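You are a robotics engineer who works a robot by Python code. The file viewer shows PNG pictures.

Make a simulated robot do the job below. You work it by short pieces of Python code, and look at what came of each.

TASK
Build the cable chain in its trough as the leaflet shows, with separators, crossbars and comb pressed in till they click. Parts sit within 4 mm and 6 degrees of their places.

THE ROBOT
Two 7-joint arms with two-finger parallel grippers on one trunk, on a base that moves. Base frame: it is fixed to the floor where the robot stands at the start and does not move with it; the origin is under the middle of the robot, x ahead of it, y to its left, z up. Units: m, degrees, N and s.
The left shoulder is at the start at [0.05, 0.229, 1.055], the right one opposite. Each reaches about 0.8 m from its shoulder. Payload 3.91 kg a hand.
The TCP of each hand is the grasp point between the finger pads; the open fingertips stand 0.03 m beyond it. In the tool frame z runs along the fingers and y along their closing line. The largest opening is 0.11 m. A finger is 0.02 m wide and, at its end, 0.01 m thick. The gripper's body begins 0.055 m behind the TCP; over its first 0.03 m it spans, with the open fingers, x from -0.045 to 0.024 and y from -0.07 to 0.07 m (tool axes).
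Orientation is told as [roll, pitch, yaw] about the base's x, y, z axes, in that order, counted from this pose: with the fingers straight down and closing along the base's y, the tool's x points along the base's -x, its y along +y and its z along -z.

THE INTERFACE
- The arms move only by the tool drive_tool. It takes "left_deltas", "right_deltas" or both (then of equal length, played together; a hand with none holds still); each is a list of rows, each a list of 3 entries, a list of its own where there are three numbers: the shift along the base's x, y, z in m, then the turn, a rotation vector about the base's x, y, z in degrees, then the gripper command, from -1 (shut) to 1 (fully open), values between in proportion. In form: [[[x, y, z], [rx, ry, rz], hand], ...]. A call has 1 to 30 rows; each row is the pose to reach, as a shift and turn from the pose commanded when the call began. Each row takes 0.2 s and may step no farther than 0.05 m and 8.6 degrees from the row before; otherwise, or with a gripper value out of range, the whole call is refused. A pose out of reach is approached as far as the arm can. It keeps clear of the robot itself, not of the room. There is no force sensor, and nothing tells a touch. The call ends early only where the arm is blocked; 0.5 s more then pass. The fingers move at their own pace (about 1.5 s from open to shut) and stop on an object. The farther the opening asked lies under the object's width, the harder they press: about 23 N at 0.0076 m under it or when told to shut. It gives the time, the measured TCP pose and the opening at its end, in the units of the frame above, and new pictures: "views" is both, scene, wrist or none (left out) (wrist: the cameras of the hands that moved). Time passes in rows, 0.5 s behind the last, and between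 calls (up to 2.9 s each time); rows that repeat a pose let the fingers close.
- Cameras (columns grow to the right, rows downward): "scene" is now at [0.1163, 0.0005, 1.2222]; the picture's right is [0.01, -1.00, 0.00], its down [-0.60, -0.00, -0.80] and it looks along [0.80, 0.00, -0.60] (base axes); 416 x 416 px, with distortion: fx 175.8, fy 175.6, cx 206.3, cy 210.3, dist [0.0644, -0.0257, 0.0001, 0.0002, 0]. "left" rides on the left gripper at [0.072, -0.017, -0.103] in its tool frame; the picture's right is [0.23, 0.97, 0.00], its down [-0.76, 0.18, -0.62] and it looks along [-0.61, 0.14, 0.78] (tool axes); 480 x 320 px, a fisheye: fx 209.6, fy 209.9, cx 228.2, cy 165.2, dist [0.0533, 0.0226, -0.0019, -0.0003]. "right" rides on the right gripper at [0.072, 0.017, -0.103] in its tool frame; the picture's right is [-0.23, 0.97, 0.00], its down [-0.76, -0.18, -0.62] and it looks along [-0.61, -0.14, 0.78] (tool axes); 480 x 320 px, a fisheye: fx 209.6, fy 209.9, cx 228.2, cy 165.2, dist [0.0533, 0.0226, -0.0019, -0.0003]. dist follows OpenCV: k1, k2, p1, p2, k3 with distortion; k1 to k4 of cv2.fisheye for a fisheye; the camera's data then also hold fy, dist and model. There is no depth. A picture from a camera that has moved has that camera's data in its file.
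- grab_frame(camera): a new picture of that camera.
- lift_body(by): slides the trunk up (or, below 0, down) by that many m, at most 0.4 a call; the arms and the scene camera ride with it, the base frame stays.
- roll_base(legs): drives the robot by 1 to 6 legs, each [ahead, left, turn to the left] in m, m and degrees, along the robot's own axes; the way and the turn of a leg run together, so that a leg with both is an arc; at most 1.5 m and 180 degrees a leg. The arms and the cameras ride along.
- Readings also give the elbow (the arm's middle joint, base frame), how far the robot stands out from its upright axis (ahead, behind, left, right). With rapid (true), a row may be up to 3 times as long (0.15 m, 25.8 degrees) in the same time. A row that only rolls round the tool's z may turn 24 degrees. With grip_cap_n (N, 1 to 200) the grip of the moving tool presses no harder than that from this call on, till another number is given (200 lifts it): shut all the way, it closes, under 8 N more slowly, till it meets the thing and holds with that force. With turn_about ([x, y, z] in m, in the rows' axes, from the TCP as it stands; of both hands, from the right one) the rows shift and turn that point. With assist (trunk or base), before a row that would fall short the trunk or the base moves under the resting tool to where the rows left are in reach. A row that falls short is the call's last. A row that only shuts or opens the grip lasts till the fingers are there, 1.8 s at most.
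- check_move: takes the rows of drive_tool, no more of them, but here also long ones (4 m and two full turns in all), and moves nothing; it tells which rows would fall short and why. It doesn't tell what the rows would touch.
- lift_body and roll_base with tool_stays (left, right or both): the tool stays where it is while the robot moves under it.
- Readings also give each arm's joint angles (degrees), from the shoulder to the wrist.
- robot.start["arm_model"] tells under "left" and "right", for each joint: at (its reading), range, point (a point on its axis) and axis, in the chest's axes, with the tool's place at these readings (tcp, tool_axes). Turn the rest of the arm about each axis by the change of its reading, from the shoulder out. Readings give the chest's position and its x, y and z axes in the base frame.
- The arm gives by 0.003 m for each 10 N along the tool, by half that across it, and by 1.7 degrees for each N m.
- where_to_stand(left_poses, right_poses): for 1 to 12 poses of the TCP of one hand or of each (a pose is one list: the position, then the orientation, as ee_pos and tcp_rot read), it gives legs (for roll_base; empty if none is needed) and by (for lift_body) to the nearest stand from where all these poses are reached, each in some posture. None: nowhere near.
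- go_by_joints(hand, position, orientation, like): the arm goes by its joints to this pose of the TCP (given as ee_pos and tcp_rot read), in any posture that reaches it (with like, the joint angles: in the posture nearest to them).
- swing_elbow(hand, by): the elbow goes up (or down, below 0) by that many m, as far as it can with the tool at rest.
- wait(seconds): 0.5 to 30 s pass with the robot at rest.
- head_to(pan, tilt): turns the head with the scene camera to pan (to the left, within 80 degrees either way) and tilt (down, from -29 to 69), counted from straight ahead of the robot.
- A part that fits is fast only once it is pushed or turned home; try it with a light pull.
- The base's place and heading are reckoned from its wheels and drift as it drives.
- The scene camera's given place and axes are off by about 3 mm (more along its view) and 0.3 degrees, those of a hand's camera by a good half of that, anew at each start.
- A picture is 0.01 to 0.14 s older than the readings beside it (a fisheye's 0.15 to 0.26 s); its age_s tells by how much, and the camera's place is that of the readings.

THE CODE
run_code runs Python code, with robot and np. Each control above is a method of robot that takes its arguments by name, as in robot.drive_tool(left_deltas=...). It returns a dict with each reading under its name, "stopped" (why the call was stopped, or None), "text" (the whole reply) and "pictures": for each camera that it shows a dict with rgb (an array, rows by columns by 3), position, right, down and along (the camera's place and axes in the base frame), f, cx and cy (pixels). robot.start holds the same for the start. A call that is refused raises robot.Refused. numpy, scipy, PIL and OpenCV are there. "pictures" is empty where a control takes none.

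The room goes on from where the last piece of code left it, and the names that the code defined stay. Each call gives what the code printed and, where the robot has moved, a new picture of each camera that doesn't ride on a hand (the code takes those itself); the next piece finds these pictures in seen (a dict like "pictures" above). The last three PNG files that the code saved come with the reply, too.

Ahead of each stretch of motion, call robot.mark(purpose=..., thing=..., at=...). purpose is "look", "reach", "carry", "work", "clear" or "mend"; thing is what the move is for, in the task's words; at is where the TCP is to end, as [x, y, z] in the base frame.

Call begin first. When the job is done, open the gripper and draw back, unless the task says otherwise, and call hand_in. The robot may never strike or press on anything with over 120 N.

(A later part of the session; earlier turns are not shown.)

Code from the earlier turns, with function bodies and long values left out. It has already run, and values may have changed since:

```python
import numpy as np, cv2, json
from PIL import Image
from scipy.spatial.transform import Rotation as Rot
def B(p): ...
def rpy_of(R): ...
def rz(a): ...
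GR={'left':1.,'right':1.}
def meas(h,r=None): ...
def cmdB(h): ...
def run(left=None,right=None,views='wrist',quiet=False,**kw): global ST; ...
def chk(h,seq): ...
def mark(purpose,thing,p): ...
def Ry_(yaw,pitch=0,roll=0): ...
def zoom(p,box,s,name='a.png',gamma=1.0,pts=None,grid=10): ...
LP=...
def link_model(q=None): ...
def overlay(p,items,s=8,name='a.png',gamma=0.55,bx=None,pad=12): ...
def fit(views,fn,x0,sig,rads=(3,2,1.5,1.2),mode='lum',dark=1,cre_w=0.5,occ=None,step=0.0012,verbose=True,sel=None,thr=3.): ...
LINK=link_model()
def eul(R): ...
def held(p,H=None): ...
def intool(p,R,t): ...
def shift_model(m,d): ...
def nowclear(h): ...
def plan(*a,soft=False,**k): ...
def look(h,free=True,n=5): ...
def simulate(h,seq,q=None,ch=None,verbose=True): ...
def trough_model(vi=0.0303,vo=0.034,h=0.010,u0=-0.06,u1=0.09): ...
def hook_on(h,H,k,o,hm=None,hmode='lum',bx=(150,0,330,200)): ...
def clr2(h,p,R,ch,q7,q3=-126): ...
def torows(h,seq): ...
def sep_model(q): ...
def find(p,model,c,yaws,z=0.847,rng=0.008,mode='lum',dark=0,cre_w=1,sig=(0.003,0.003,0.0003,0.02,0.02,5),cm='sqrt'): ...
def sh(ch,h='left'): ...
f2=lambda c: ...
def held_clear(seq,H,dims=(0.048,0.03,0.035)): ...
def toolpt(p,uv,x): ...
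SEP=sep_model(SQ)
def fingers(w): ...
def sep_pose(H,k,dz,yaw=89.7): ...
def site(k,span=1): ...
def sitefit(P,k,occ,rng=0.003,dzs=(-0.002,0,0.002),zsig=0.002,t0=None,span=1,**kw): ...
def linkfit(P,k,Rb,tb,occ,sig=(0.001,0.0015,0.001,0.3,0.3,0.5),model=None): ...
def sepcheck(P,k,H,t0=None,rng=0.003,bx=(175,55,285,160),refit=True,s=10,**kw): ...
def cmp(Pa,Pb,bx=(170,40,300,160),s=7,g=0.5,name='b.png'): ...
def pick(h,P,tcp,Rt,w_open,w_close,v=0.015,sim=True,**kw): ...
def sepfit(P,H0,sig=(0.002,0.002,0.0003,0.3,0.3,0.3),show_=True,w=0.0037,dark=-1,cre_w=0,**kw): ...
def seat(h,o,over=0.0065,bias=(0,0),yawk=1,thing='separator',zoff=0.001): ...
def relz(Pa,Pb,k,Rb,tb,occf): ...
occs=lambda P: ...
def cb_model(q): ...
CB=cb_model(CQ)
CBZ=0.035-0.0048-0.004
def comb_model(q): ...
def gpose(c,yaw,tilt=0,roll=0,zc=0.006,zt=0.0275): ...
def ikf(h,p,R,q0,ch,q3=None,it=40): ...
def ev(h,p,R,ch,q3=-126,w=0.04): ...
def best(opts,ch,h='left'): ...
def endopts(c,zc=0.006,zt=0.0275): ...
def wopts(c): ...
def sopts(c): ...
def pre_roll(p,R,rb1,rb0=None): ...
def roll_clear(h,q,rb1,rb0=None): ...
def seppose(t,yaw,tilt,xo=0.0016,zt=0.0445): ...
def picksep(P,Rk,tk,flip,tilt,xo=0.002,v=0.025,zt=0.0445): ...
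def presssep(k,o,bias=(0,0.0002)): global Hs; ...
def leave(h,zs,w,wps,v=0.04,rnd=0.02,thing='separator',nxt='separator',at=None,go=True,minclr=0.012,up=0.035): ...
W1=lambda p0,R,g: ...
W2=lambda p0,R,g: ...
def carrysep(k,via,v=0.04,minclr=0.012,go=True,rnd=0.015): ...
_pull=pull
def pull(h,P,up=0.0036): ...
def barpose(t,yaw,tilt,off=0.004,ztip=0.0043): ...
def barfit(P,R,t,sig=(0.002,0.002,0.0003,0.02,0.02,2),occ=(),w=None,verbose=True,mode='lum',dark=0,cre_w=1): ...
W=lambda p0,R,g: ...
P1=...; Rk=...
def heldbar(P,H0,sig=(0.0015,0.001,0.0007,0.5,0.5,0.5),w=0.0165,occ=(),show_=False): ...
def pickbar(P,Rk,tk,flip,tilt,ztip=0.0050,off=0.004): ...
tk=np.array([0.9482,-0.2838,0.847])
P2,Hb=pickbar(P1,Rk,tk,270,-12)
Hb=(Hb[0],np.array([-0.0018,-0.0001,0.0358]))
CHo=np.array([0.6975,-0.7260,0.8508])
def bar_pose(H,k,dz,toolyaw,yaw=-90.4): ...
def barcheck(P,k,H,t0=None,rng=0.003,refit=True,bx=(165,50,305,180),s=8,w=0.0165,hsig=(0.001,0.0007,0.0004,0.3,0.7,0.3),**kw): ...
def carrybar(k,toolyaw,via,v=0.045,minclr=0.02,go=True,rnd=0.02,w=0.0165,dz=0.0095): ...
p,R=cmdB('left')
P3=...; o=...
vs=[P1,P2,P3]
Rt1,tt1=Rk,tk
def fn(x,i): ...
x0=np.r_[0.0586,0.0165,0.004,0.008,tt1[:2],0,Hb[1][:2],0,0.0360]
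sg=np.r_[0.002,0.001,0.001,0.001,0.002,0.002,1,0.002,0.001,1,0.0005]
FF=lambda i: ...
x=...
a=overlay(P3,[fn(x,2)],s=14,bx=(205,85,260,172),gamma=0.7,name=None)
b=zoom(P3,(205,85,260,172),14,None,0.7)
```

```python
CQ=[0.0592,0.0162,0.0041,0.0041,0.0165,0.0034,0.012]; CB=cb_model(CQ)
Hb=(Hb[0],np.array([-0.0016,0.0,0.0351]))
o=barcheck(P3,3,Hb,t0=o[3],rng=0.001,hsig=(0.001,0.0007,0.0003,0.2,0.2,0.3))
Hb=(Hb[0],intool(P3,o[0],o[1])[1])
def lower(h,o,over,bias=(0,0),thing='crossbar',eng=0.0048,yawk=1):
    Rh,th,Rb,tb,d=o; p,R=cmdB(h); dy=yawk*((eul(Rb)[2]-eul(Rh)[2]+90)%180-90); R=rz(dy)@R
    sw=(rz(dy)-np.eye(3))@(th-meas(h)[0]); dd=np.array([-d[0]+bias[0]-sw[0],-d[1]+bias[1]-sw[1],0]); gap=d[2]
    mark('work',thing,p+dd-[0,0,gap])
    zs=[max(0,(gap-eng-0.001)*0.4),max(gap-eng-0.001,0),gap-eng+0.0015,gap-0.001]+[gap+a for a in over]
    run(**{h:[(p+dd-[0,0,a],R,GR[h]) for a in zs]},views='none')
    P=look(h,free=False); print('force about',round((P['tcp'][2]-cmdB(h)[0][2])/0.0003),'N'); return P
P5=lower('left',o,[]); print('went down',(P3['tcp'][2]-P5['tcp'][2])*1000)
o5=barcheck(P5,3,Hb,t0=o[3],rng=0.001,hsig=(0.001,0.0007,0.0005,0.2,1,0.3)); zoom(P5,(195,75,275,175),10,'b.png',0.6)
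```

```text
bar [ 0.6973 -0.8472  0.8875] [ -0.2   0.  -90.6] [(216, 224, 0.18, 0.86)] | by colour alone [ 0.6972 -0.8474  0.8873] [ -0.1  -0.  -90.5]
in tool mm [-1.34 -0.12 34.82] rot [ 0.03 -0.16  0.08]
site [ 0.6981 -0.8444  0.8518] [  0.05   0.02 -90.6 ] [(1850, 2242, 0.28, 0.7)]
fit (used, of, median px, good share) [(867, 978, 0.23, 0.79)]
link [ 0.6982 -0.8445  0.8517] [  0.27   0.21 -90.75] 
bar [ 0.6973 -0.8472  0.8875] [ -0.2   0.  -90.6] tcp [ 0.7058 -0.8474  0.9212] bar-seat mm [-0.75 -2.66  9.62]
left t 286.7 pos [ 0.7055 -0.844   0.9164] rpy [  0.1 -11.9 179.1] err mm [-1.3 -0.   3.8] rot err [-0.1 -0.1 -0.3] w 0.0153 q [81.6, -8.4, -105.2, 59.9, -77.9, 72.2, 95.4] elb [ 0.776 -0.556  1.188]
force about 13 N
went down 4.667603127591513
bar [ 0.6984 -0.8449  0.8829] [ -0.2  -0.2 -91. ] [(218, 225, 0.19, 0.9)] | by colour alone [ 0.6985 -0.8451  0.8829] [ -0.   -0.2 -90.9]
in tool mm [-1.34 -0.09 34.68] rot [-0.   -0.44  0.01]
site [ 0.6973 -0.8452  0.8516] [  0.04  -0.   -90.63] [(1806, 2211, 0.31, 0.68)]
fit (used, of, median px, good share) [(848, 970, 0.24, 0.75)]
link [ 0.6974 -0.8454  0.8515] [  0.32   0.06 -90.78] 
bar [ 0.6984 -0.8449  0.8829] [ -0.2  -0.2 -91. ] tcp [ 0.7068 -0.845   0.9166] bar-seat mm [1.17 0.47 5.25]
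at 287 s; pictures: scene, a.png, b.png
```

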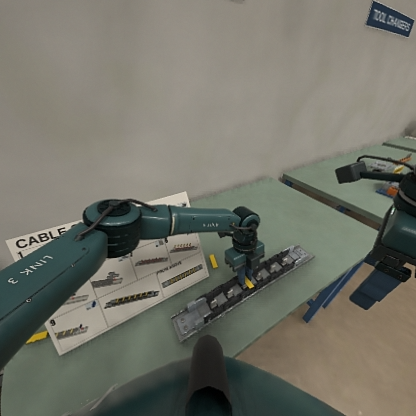

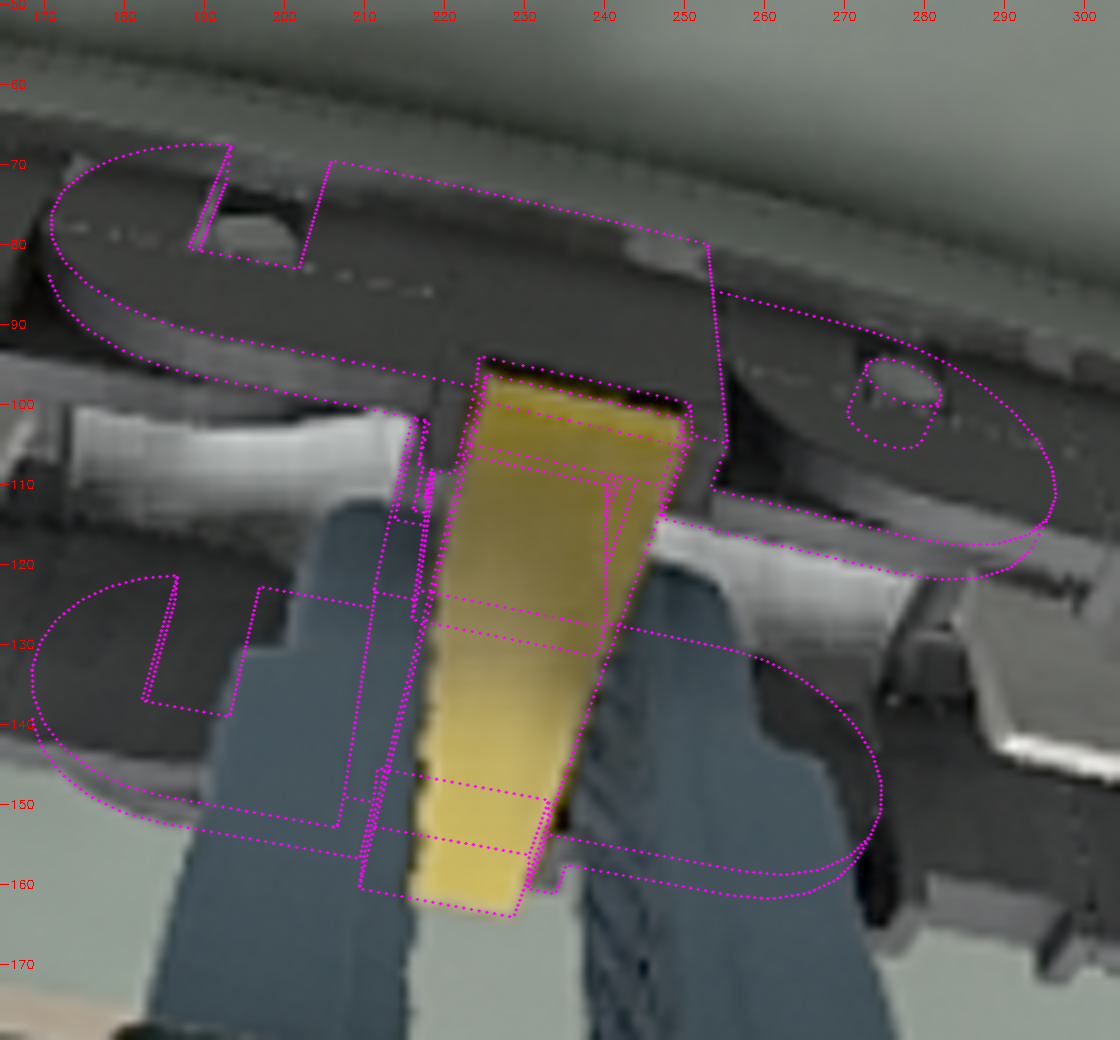

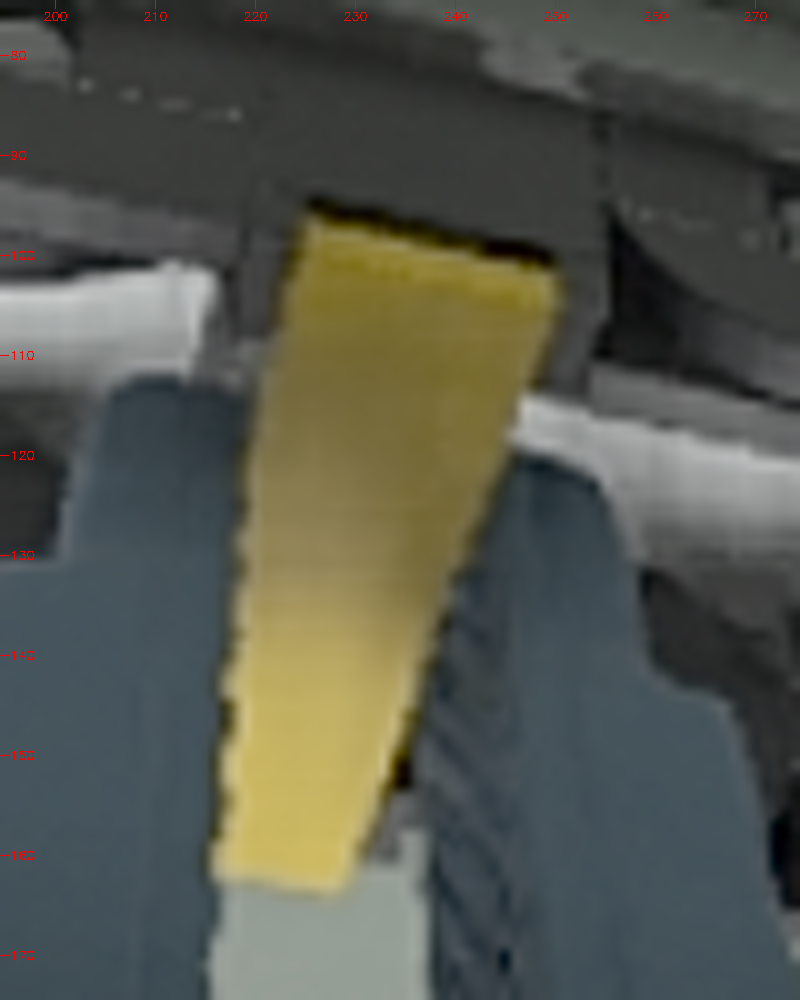

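```python
p,R=cmdB('left'); R=rz(0.25)@R; dd=np.array([-0.0010,-0.0005,0])
seq=[(p+[0,0,0.0042],R,GR['left']),(p+dd+[0,0,0.0045],R,GR['left']),(p+dd+[0,0,0.0025],R,GR['left']),(p+dd,R,GR['left']),(p+dd-[0,0,0.001],R,GR['left'])]
run(left=seq,views='none'); P6=look('left',free=False); print('force',(P6['tcp'][2]-cmdB('left')[0][2])/0.0003,'went down',(P3['tcp'][2]-P6['tcp'][2])*1000)
o6=barcheck(P6,3,Hb,t0=o5[3],rng=0.001,hsig=(0.001,0.0007,0.0005,0.2,1,0.3)); zoom(P6,(195,75,275,175),10,'b.png',0.6)
```

```text
left t 288.4 pos [ 0.7064 -0.8444  0.9166] rpy [  0.3 -11.6 179.8] err mm [0.7 0.  5. ] rot err [-0.3 -0.4  0.2] w 0.0153 q [81.7, -8.4, -105.3, 60.2, -78.2, 71.9, 96.2] elb [ 0.776 -0.556  1.188]
force 15.54178507006195 went down 5.0244059980146805
bar [ 0.6988 -0.8453  0.8826] [  0.3  -0.3 -90.2] [(217, 225, 0.2, 0.9)] | by colour alone [ 0.6989 -0.8454  0.8825] [  0.3  -0.3 -90.2]
in tool mm [-1.29 -0.1  34.57] rot [ 0.   -0.19 -0.01]
site [ 0.6976 -0.8446  0.8516] [  0.04   0.01 -90.45] [(1804, 2197, 0.31, 0.69)]
fit (used, of, median px, good share) [(840, 924, 0.24, 0.77)]
link [ 0.6977 -0.8448  0.8514] [  0.22   0.01 -90.49] 
bar [ 0.6988 -0.8453  0.8826] [  0.3  -0.3 -90.2] tcp [ 0.707  -0.8452  0.9162] bar-seat mm [ 1.26 -0.48  5.01]
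at 289 s; pictures: scene, a.png, b.png
```

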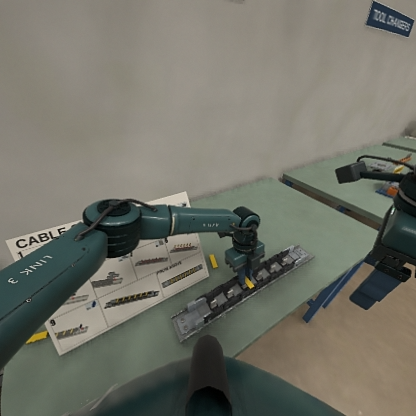

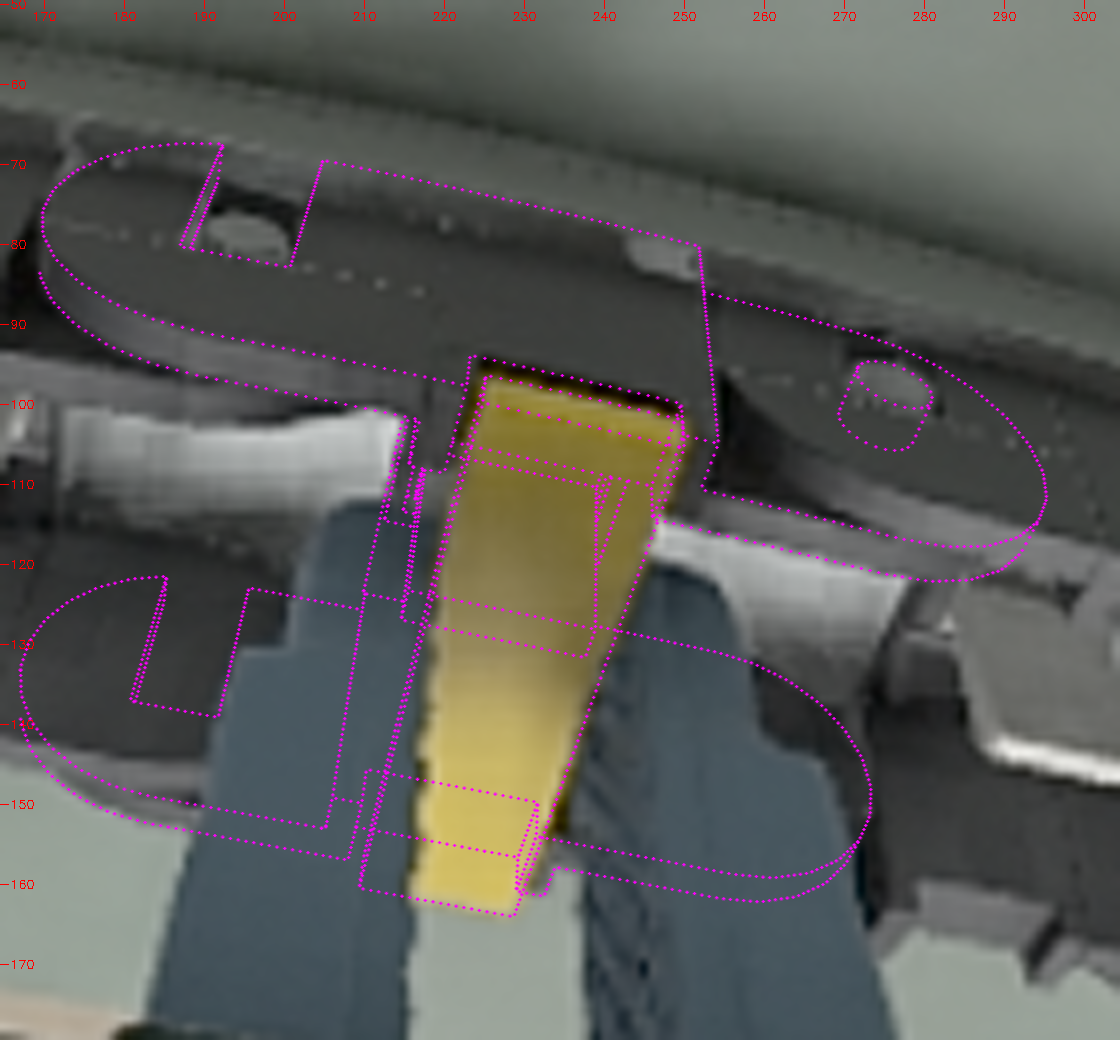

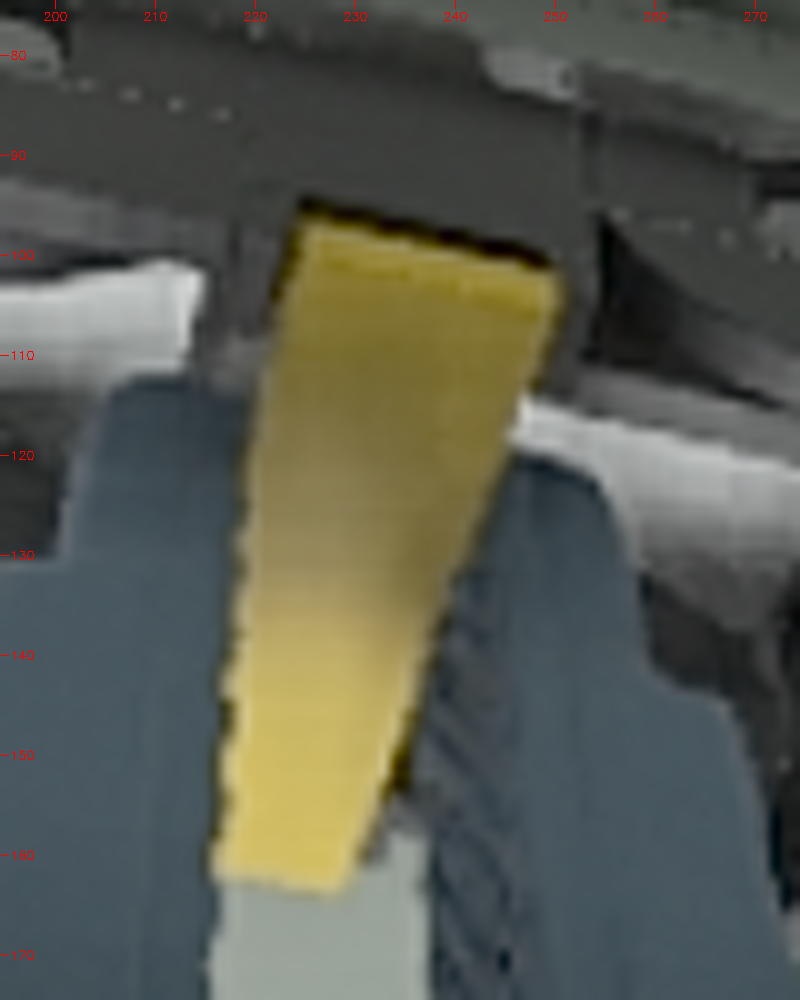

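```python
p,R=cmdB('left'); zc=P6['tcp'][2]; g=GR['left']; l=p[1]+0.0004
seq=[(np.array([p[0],l,zc+0.0012]),R,g),(np.array([p[0]-0.0006,l,zc+0.0012]),R,g),(np.array([p[0]-0.0008,l,zc-0.0005]),R,g),(np.array([p[0]-0.0014,l,zc-0.0015]),R,g),(np.array([p[0]-0.002,l,zc-0.002]),R,g)]
run(left=seq,views='none'); P6b=look('left',free=False); print('force',(P6b['tcp'][2]-cmdB('left')[0][2])/0.0003,'went down',(P3['tcp'][2]-P6b['tcp'][2])*1000)
o6=barcheck(P6b,3,Hb,t0=o5[3],rng=0.001,hsig=(0.001,0.0007,0.0005,0.2,1,0.3)); zoom(P6b,(195,75,275,175),10,'b.png',0.6)
```

```text
left t 290.0 pos [ 0.7068 -0.8425  0.9164] rpy [  0.1 -11.9 179.6] err mm [3.  1.6 2.2] rot err [-0.1 -0.1 -0. ] w 0.0153 q [81.7, -8.2, -105.2, 60.7, -78.1, 71.9, 96.3] elb [ 0.773 -0.557  1.186]
force 6.779369087966577 went down 4.990595271624709
bar [ 0.6974 -0.8434  0.8826] [ -0.1  -0.1 -90.4] [(219, 225, 0.2, 0.88)] | by colour alone [ 0.6975 -0.8435  0.8825] [ -0.   -0.1 -90.4]
in tool mm [-1.38 -0.06 34.71] rot [ 0.01 -0.25  0.  ]
site [ 0.698  -0.8443  0.852 ] [  0.04   0.02 -90.52] [(1844, 2246, 0.31, 0.69)]
fit (used, of, median px, good share) [(960, 1054, 0.26, 0.8)]
link [ 0.6981 -0.8443  0.8519] [  0.29   0.2  -90.78] 
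bar [ 0.6974 -0.8434  0.8826] [ -0.1  -0.1 -90.4] tcp [ 0.7059 -0.8435  0.9163] bar-seat mm [-0.52  1.01  4.51]
at 291 s; pictures: scene, a.png, b.png
```

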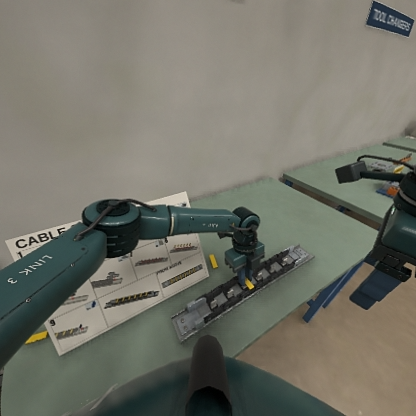

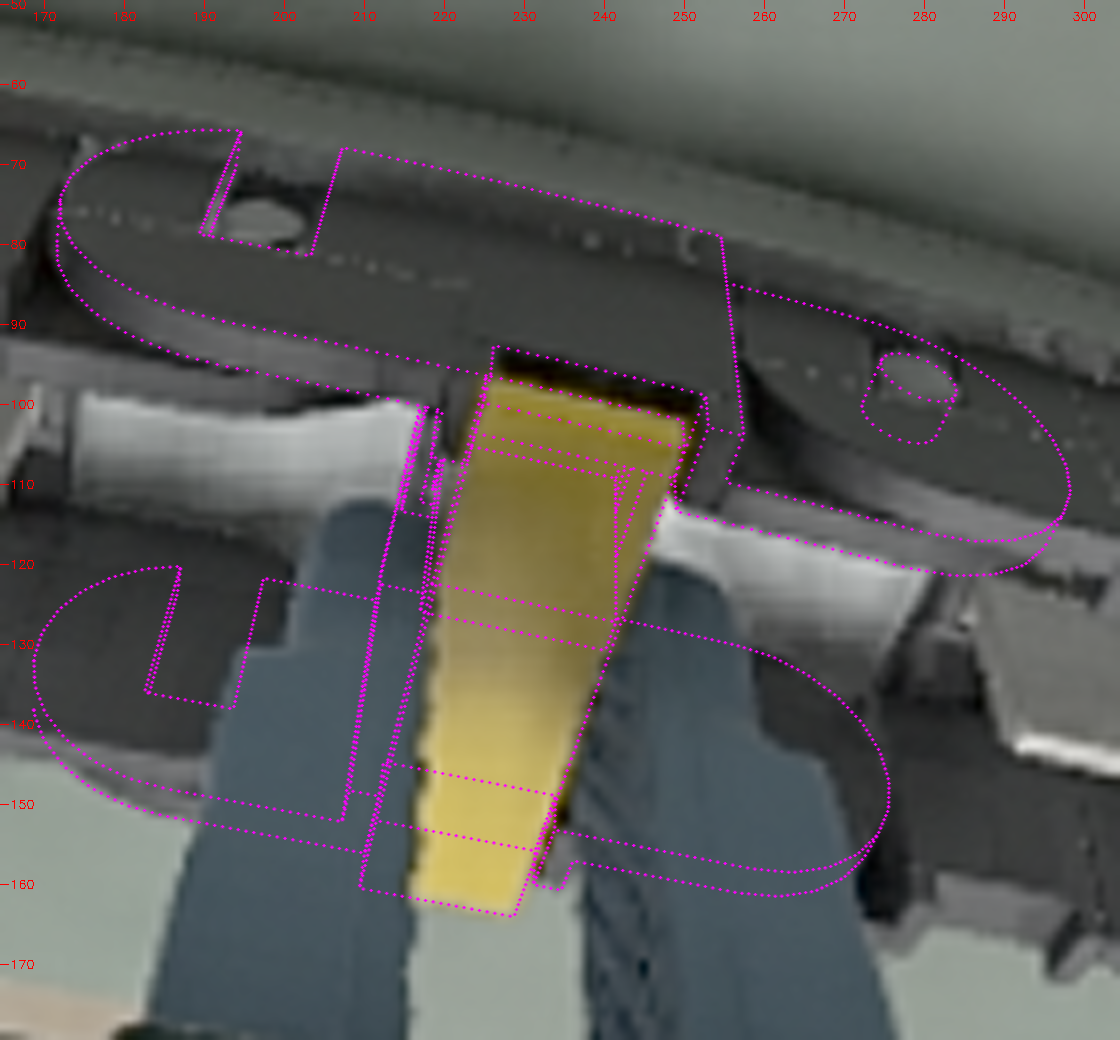

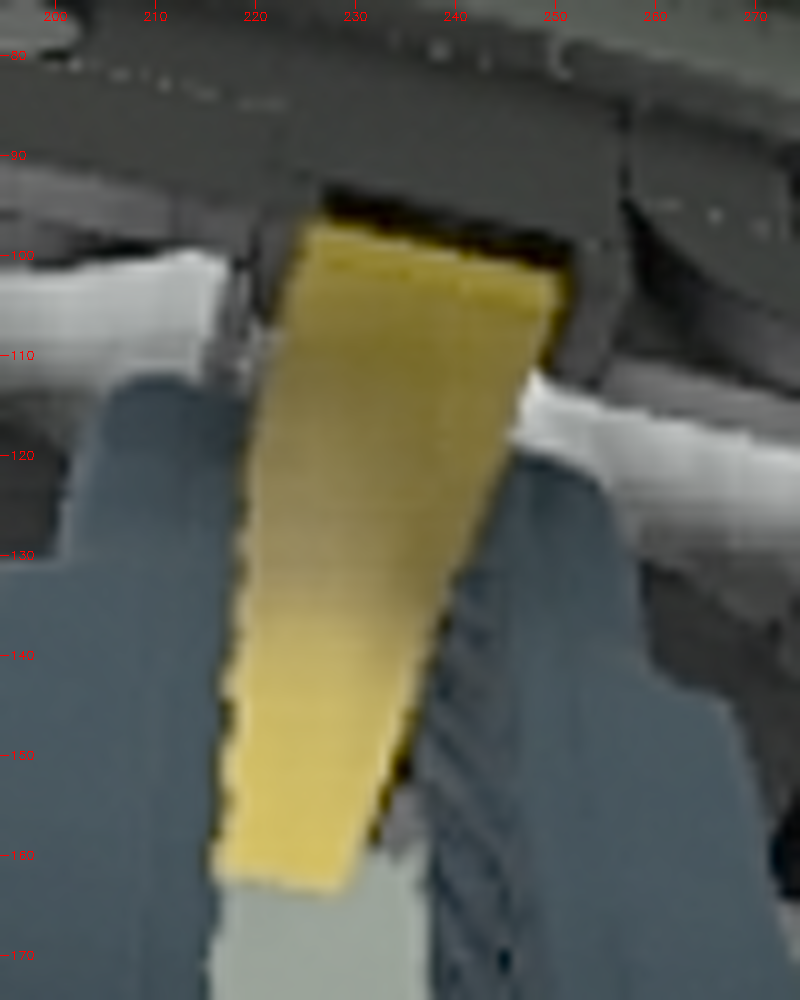

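```python
p,R=cmdB('left')
seq=[(p+[0.0005,-0.0007,0.0004],R,g),(p+[0.0008,-0.0014,0.0002],R,g),(p+[0.0008,-0.0018,0],R,g)]
run(left=seq,views='none'); P6c=look('left',free=False); print('force',(P6c['tcp'][2]-cmdB('left')[0][2])/0.0003,'went down',(P3['tcp'][2]-P6c['tcp'][2])*1000)
o6=barcheck(P6c,3,Hb,t0=o5[3],rng=0.001,hsig=(0.001,0.0007,0.0005,0.2,1,0.3)); zoom(P6c,(195,75,275,175),10,'b.png',0.6)
```

```text
left t 291.2 pos [ 0.7046 -0.8439  0.9157] rpy [  0.  -11.8 179.7] err mm [0.  2.  1.5] rot err [-0.  -0.2  0. ] w 0.0153 q [81.5, -8.5, -105.3, 60.1, -78.1, 71.9, 96.1] elb [ 0.776 -0.557  1.185]
force 3.0508127827559113 went down 6.109162163187909
bar [ 0.6964 -0.845   0.8814] [ -0.1  -0.1 -90.4] [(213, 226, 0.19, 0.87)] | by colour alone [ 0.6967 -0.8451  0.8815] [  0.1  -0.1 -90.3]
in tool mm [-1.43 -0.02 34.81] rot [-0.   -0.31  0.02]
site [ 0.697  -0.8446  0.852 ] [  0.03   0.01 -90.44] [(1775, 2204, 0.31, 0.67)]
fit (used, of, median px, good share) [(852, 968, 0.27, 0.75)]
link [ 0.697  -0.8448  0.8517] [  0.16   0.04 -90.48] 
bar [ 0.6964 -0.845   0.8814] [ -0.1  -0.1 -90.4] tcp [ 0.7049 -0.845   0.9151] bar-seat mm [-0.5  -0.17  3.46]
at 292 s; pictures: scene, a.png, b.png
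```

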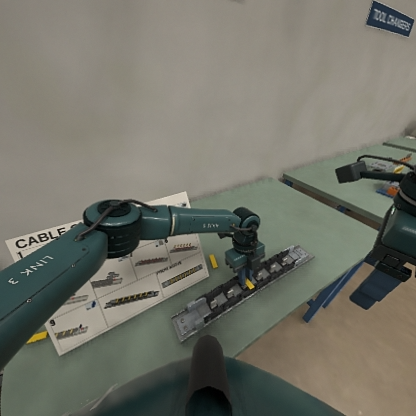

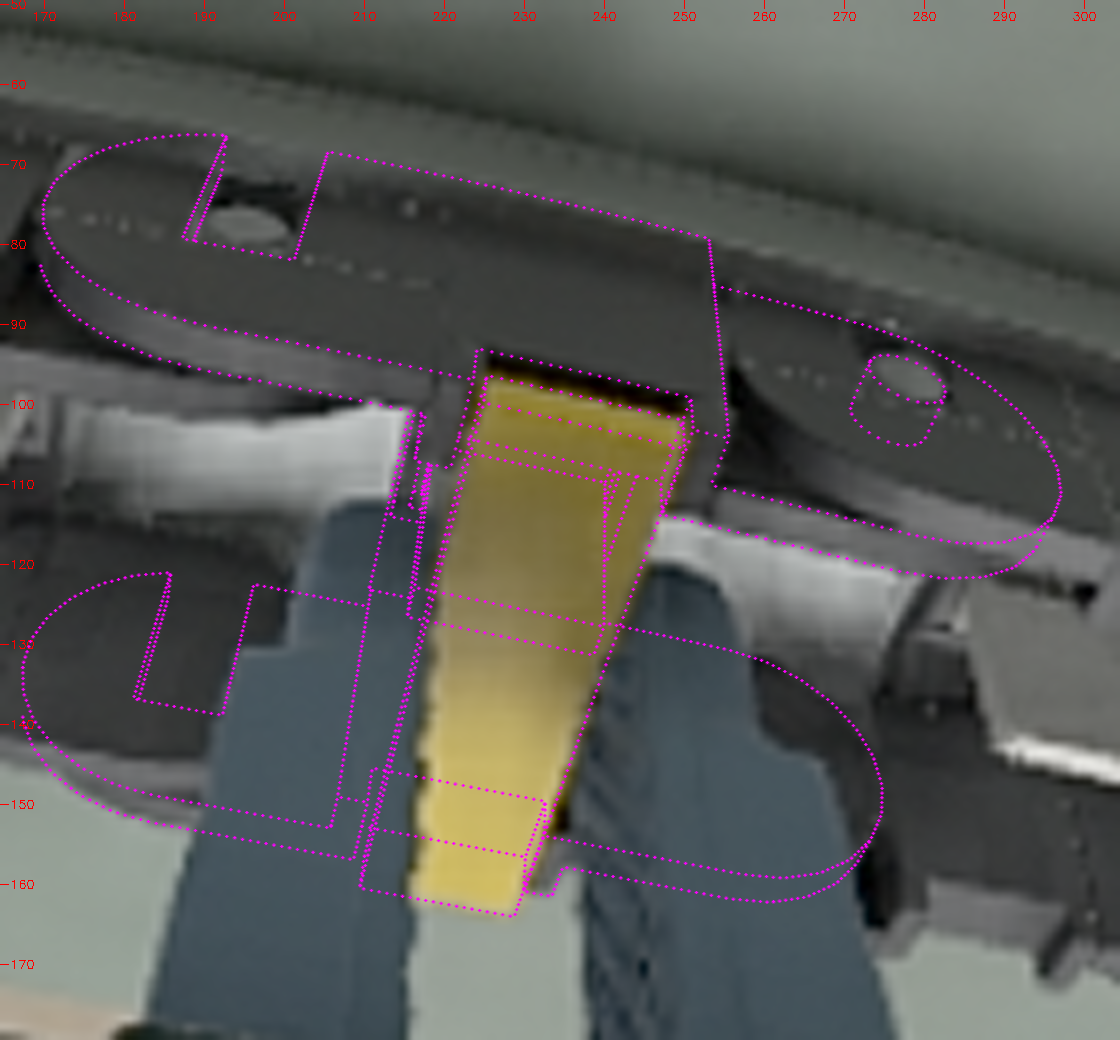

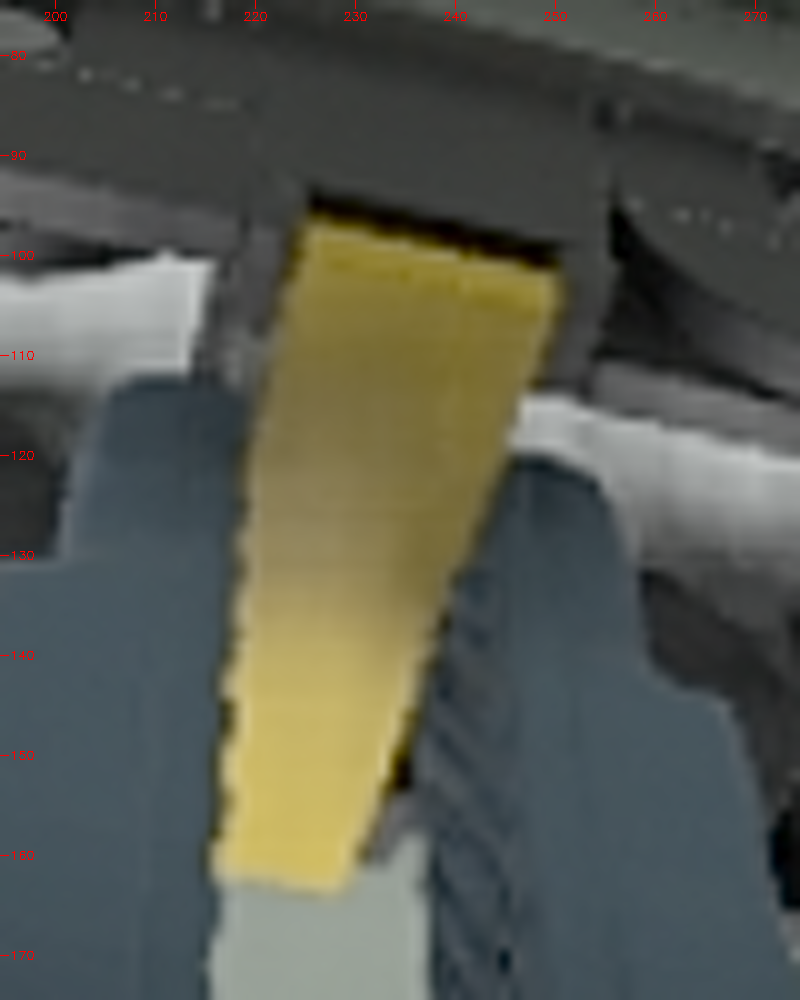

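```python
p,R=cmdB('left')
seq=[(p+[0,0.0002,-a],R,g) for a in(0.002,0.004,0.007,0.0098)]
run(left=seq,views='none'); P6d=look('left',free=False); print('force',(P6d['tcp'][2]-cmdB('left')[0][2])/0.0003,'went down',(P3['tcp'][2]-P6d['tcp'][2])*1000)
o6=barcheck(P6d,3,Hb,t0=o5[3],rng=0.001,hsig=(0.001,0.0007,0.001,0.2,1,0.3)); zoom(P6d,(195,75,275,175),10,'b.png',0.6)
```

```text
left t 292.8 pos [ 0.704  -0.8457  0.9129] rpy [  0.1 -12.2 179.7] err mm [-0.5 -0.   8.5] rot err [-0.1  0.2  0.1] w 0.0153 q [81.0, -8.9, -105.2, 58.8, -77.9, 72.1, 95.2] elb [ 0.771 -0.559  1.184]
force 26.91737326619833 went down 8.749194018155215
bar [ 0.6965 -0.8454  0.8791] [ -0.3  -0.1 -90.4] [(217, 225, 0.18, 0.88)] | by colour alone [ 0.6966 -0.8455  0.879 ] [ -0.2  -0.1 -90.3]
in tool mm [-1.24 -0.09 34.47] rot [-0.01 -0.13 -0.02]
site [ 0.6968 -0.8447  0.8509] [  0.02   0.01 -90.28] [(1771, 2179, 0.32, 0.68)]
fit (used, of, median px, good share) [(857, 945, 0.27, 0.74)]
link [ 0.6968 -0.8449  0.8505] [  0.09   0.11 -90.41] 
bar [ 0.6965 -0.8454  0.8791] [ -0.3  -0.1 -90.4] tcp [ 0.7049 -0.8455  0.9125] bar-seat mm [-0.29 -0.46  2.36]
at 293 s; pictures: scene, a.png, b.png
```

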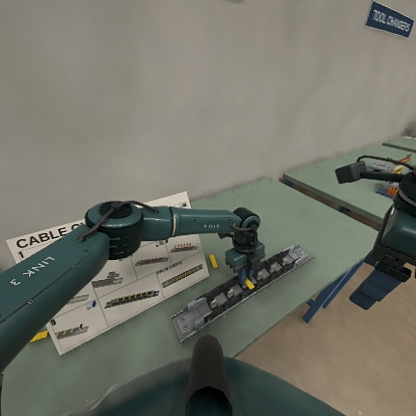

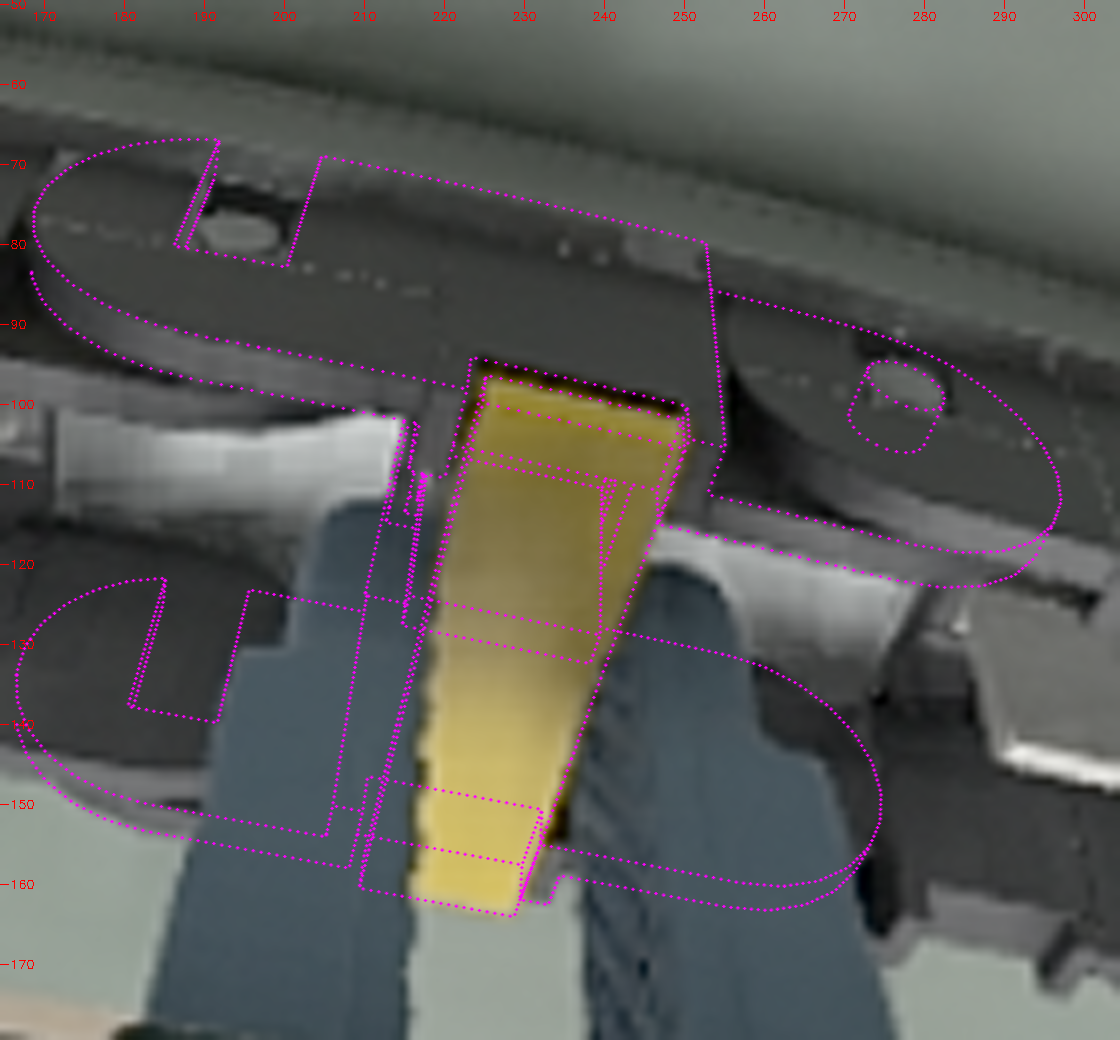

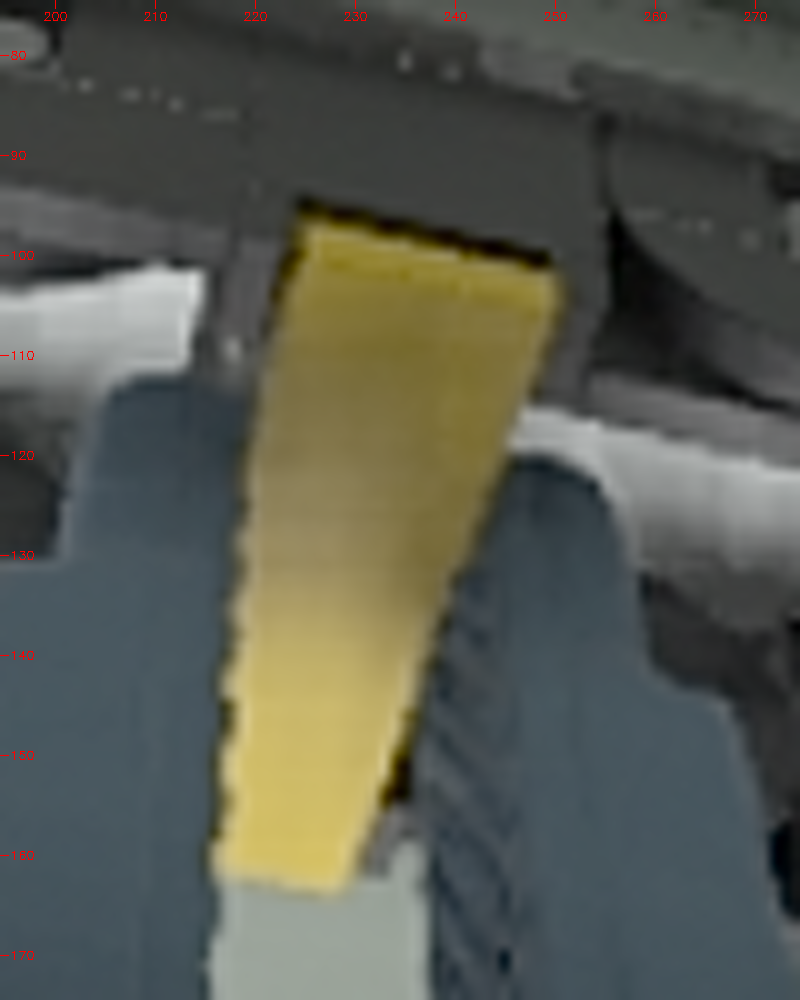

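```python
occb=lambda P:[(fingers(0.0165),P['R'],P['tcp']),(CB,*held(P,Hb))]
P5=P6d; o5=o6
P7=_pull('left',P5,0.0032); relz(P5,P7,3,o5[2],o5[3],occb); cmp(P5,P7,(165,50,305,180),s=6)
```

```text
left t 294.4 pos [ 0.7059 -0.8458  0.9161] rpy [  0.2 -11.9 179.8] err mm [ 1.3 -0.1  0.4] rot err [-0.2 -0.1  0.2] w 0.0153 q [81.6, -8.6, -105.1, 59.8, -78.0, 72.1, 95.9] elb [ 0.774 -0.555  1.184]
tool rose 4.0 | moved against the tool (mm): [(3, array([-0.3,  0.4, -2.6])), (2, array([ 0.6, -0.2, -0.9])), (4, array([ 0.6,  0.7, -1. ]))]
at 295 s; pictures: scene, b.png
```

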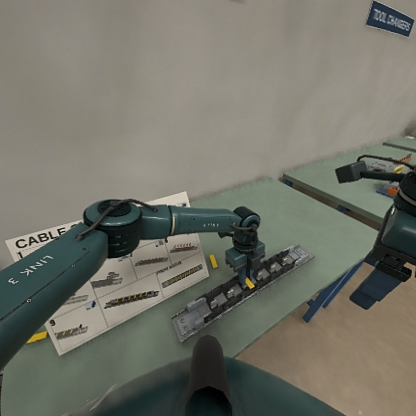

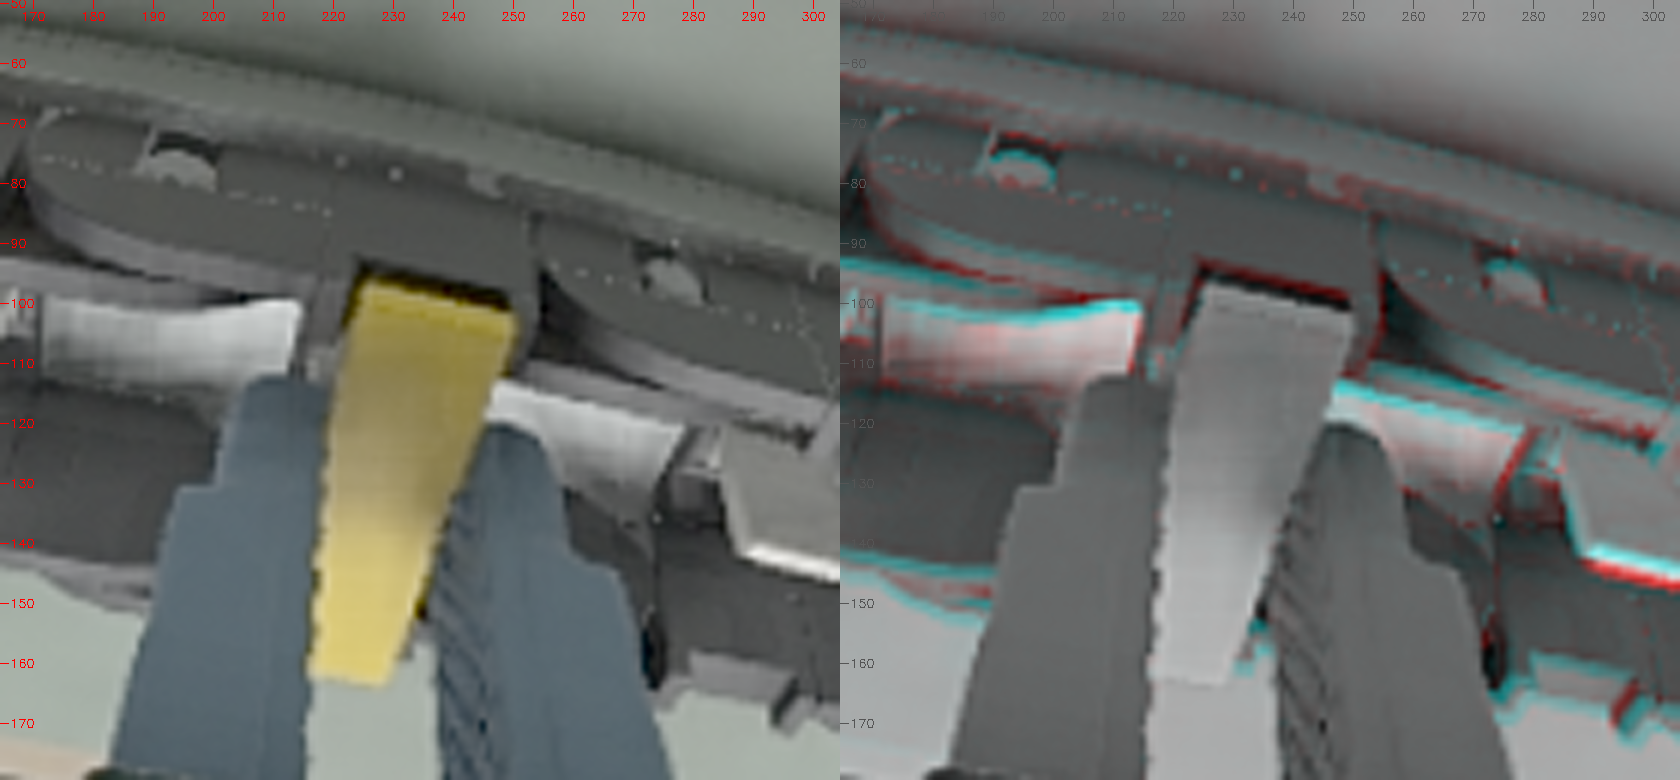

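```python
o7=barcheck(P7,3,Hb,t0=o5[3],rng=0.001,hsig=(0.001,0.0007,0.001,0.2,1,0.3))
# height of separator 4 and the notches of link 4, from the views of this stand
vs=[P3,P5,P7]
def fn(x,i):
    q=dict(LP); q['nd']=x[0]; q['H']=x[1]; q['nu']=x[2]
    m=link_model(q)+shift_model(SEP,[x[4],0,x[3]]); u=x[5+4*i:9+4*i]
    return m,rz(u[3]),np.array(u[:3])
x0=np.r_[0.0048,0.035,0.009,0.003,0,np.tile([0.697,-0.9048,0.8515,-90.4],3)]; sg=np.r_[0.001,0.0005,0.0005,0.002,0.0005,np.tile([0.0015,0.0015,0.0007,0.4],3)]
oc=lambda i:occb(vs[i])+[(LINK,rz(-90.4),np.array([0.697,l_,0.8515])) for l_ in(-0.8448,-0.9648)]
x=fit(vs,fn,x0,sg,rads=(2,1.5,1.2,1),dark=0,cre_w=1,step=0.0007,occ=oc,thr=1.5); print((x[:5]*1000).round(2),(fit.sd[:5]*1000).round(2),x[5:].round(4))
overlay(P5,[fn(x,1)],s=9,bx=(255,75,375,195),gamma=0.55,name='b.png')
```

```text
bar [ 0.6973 -0.8467  0.8829] [ -0.1  -0.2 -90.4] [(216, 225, 0.19, 0.88)] | by colour alone [ 0.6975 -0.8467  0.883 ] [  0.1  -0.2 -90.3]
in tool mm [-1.32 -0.08 34.61] rot [ 0.01 -0.21  0.02]
site [ 0.6974 -0.8455  0.8521] [  0.03   0.02 -90.35] [(1796, 2205, 0.32, 0.69)]
fit (used, of, median px, good share) [(878, 942, 0.3, 0.77)]
link [ 0.6974 -0.8458  0.8519] [  0.14   0.21 -90.42] 
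bar [ 0.6973 -0.8467  0.8829] [ -0.1  -0.2 -90.4] tcp [ 0.7057 -0.8467  0.9165] bar-seat mm [-0.04 -0.76  4.87]
fit (used, of, median px, good share) [(1292, 1428, 0.27, 0.75), (1206, 1343, 0.23, 0.79), (1255, 1399, 0.26, 0.79)]
[ 4.89 34.94  8.74  3.42 -0.27] [0.1  0.08 0.05 0.1  0.07] [  0.6967  -0.905    0.8511 -90.5931   0.696   -0.9053   0.8503 -90.4127   0.6965  -0.9061   0.8514 -90.518 ]
at 295 s; pictures: a.png, b.png
```

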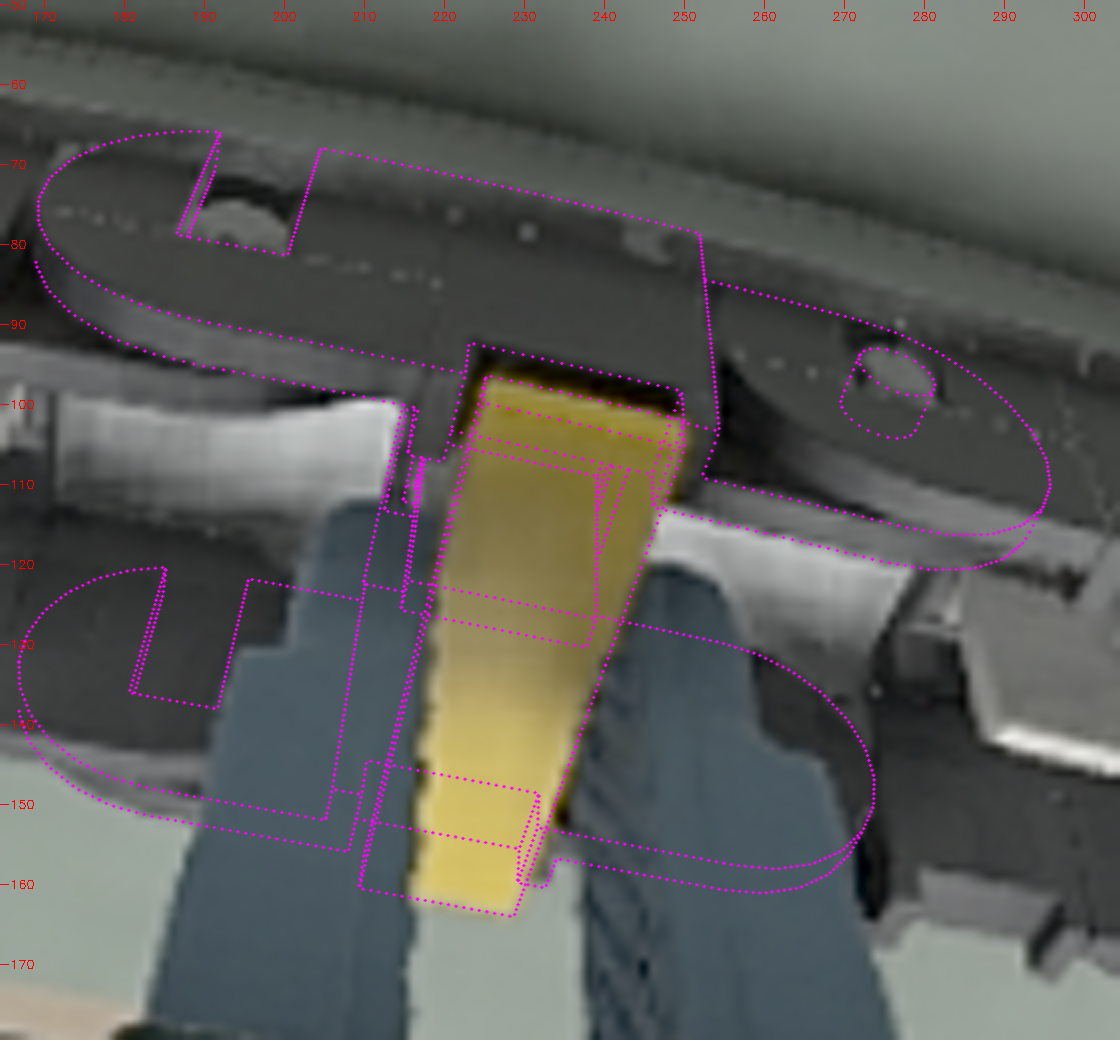

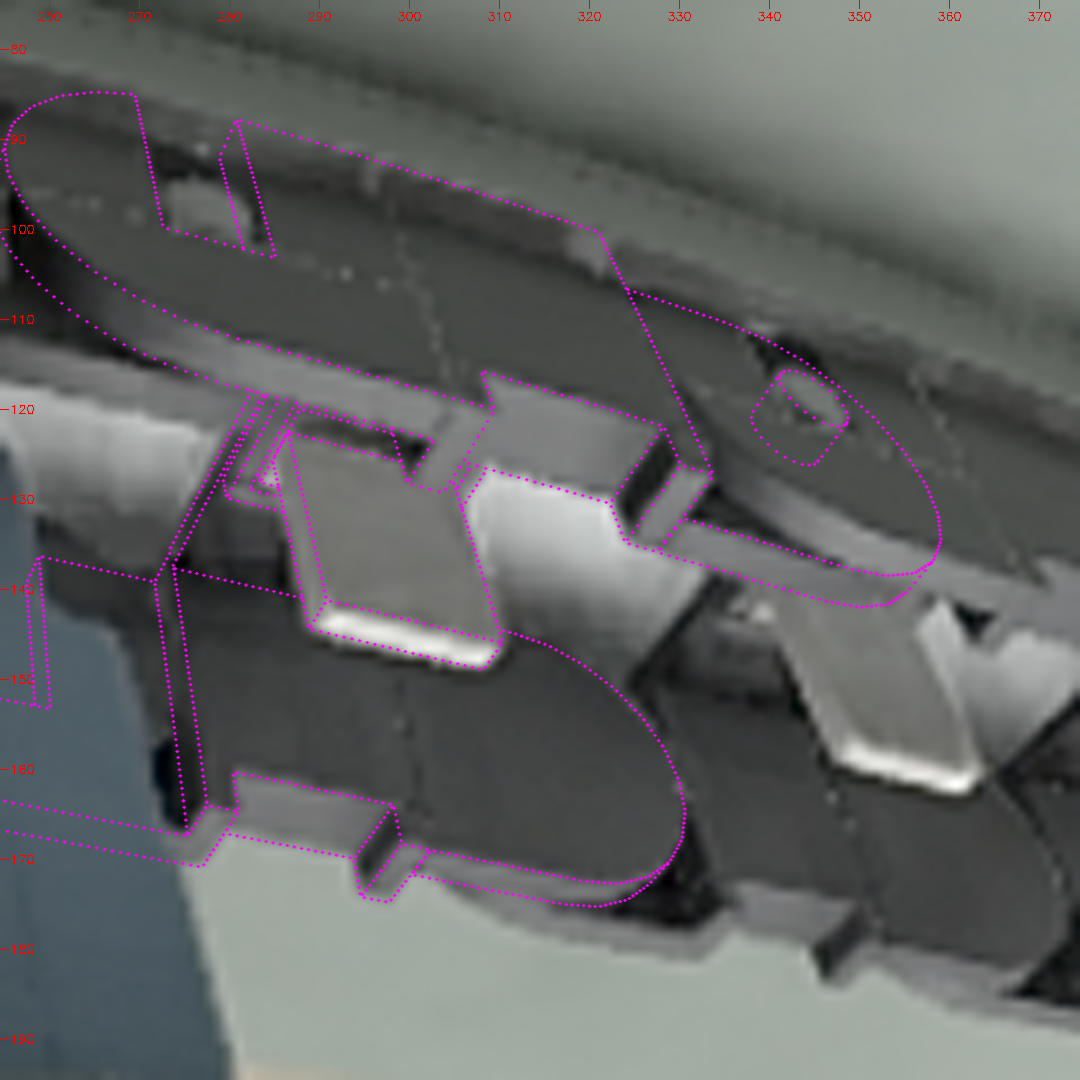

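```python
LP['nu']=0.00875; LP['nd']=0.0049; LINK=link_model(LP)
p,R=cmdB('left'); mark('work','crossbar',p-[0,0,0.004])
run(left=[(p+[-0.0002,0.0006,0.002],R,g)],views='none'); P8=look('left',free=False)
o8=barcheck(P8,3,Hb,t0=o7[3],rng=0.001,hsig=(0.001,0.0007,0.0003,0.2,0.3,0.3))
```

```text
left t 295.2 pos [ 0.7051 -0.845   0.9172] rpy [  0.2 -11.8 179.7] err mm [ 0.8  0.1 -0.5] rot err [-0.2 -0.2  0.1] w 0.0153 q [81.8, -8.5, -105.1, 60.0, -78.0, 72.2, 96.1] elb [ 0.774 -0.556  1.184]
bar [ 0.6974 -0.8452  0.8838] [  0.   -0.1 -90.3] [(214, 225, 0.21, 0.88)] | by colour alone [ 0.6975 -0.8453  0.8837] [  0.1  -0.1 -90.3]
in tool mm [-1.31 -0.09 34.65] rot [-0.01 -0.14 -0.05]
site [ 0.697  -0.8445  0.8513] [  0.02   0.01 -90.3 ] [(1716, 2225, 0.29, 0.65)]
fit (used, of, median px, good share) [(880, 961, 0.25, 0.8)]
link [ 0.6973 -0.8444  0.8515] [  0.15   0.13 -90.45] 
bar [ 0.6974 -0.8452  0.8838] [  0.   -0.1 -90.3] tcp [ 0.7058 -0.8453  0.9174] bar-seat mm [ 0.2  -0.78  6.07]
at 296 s; pictures: scene, a.png
```

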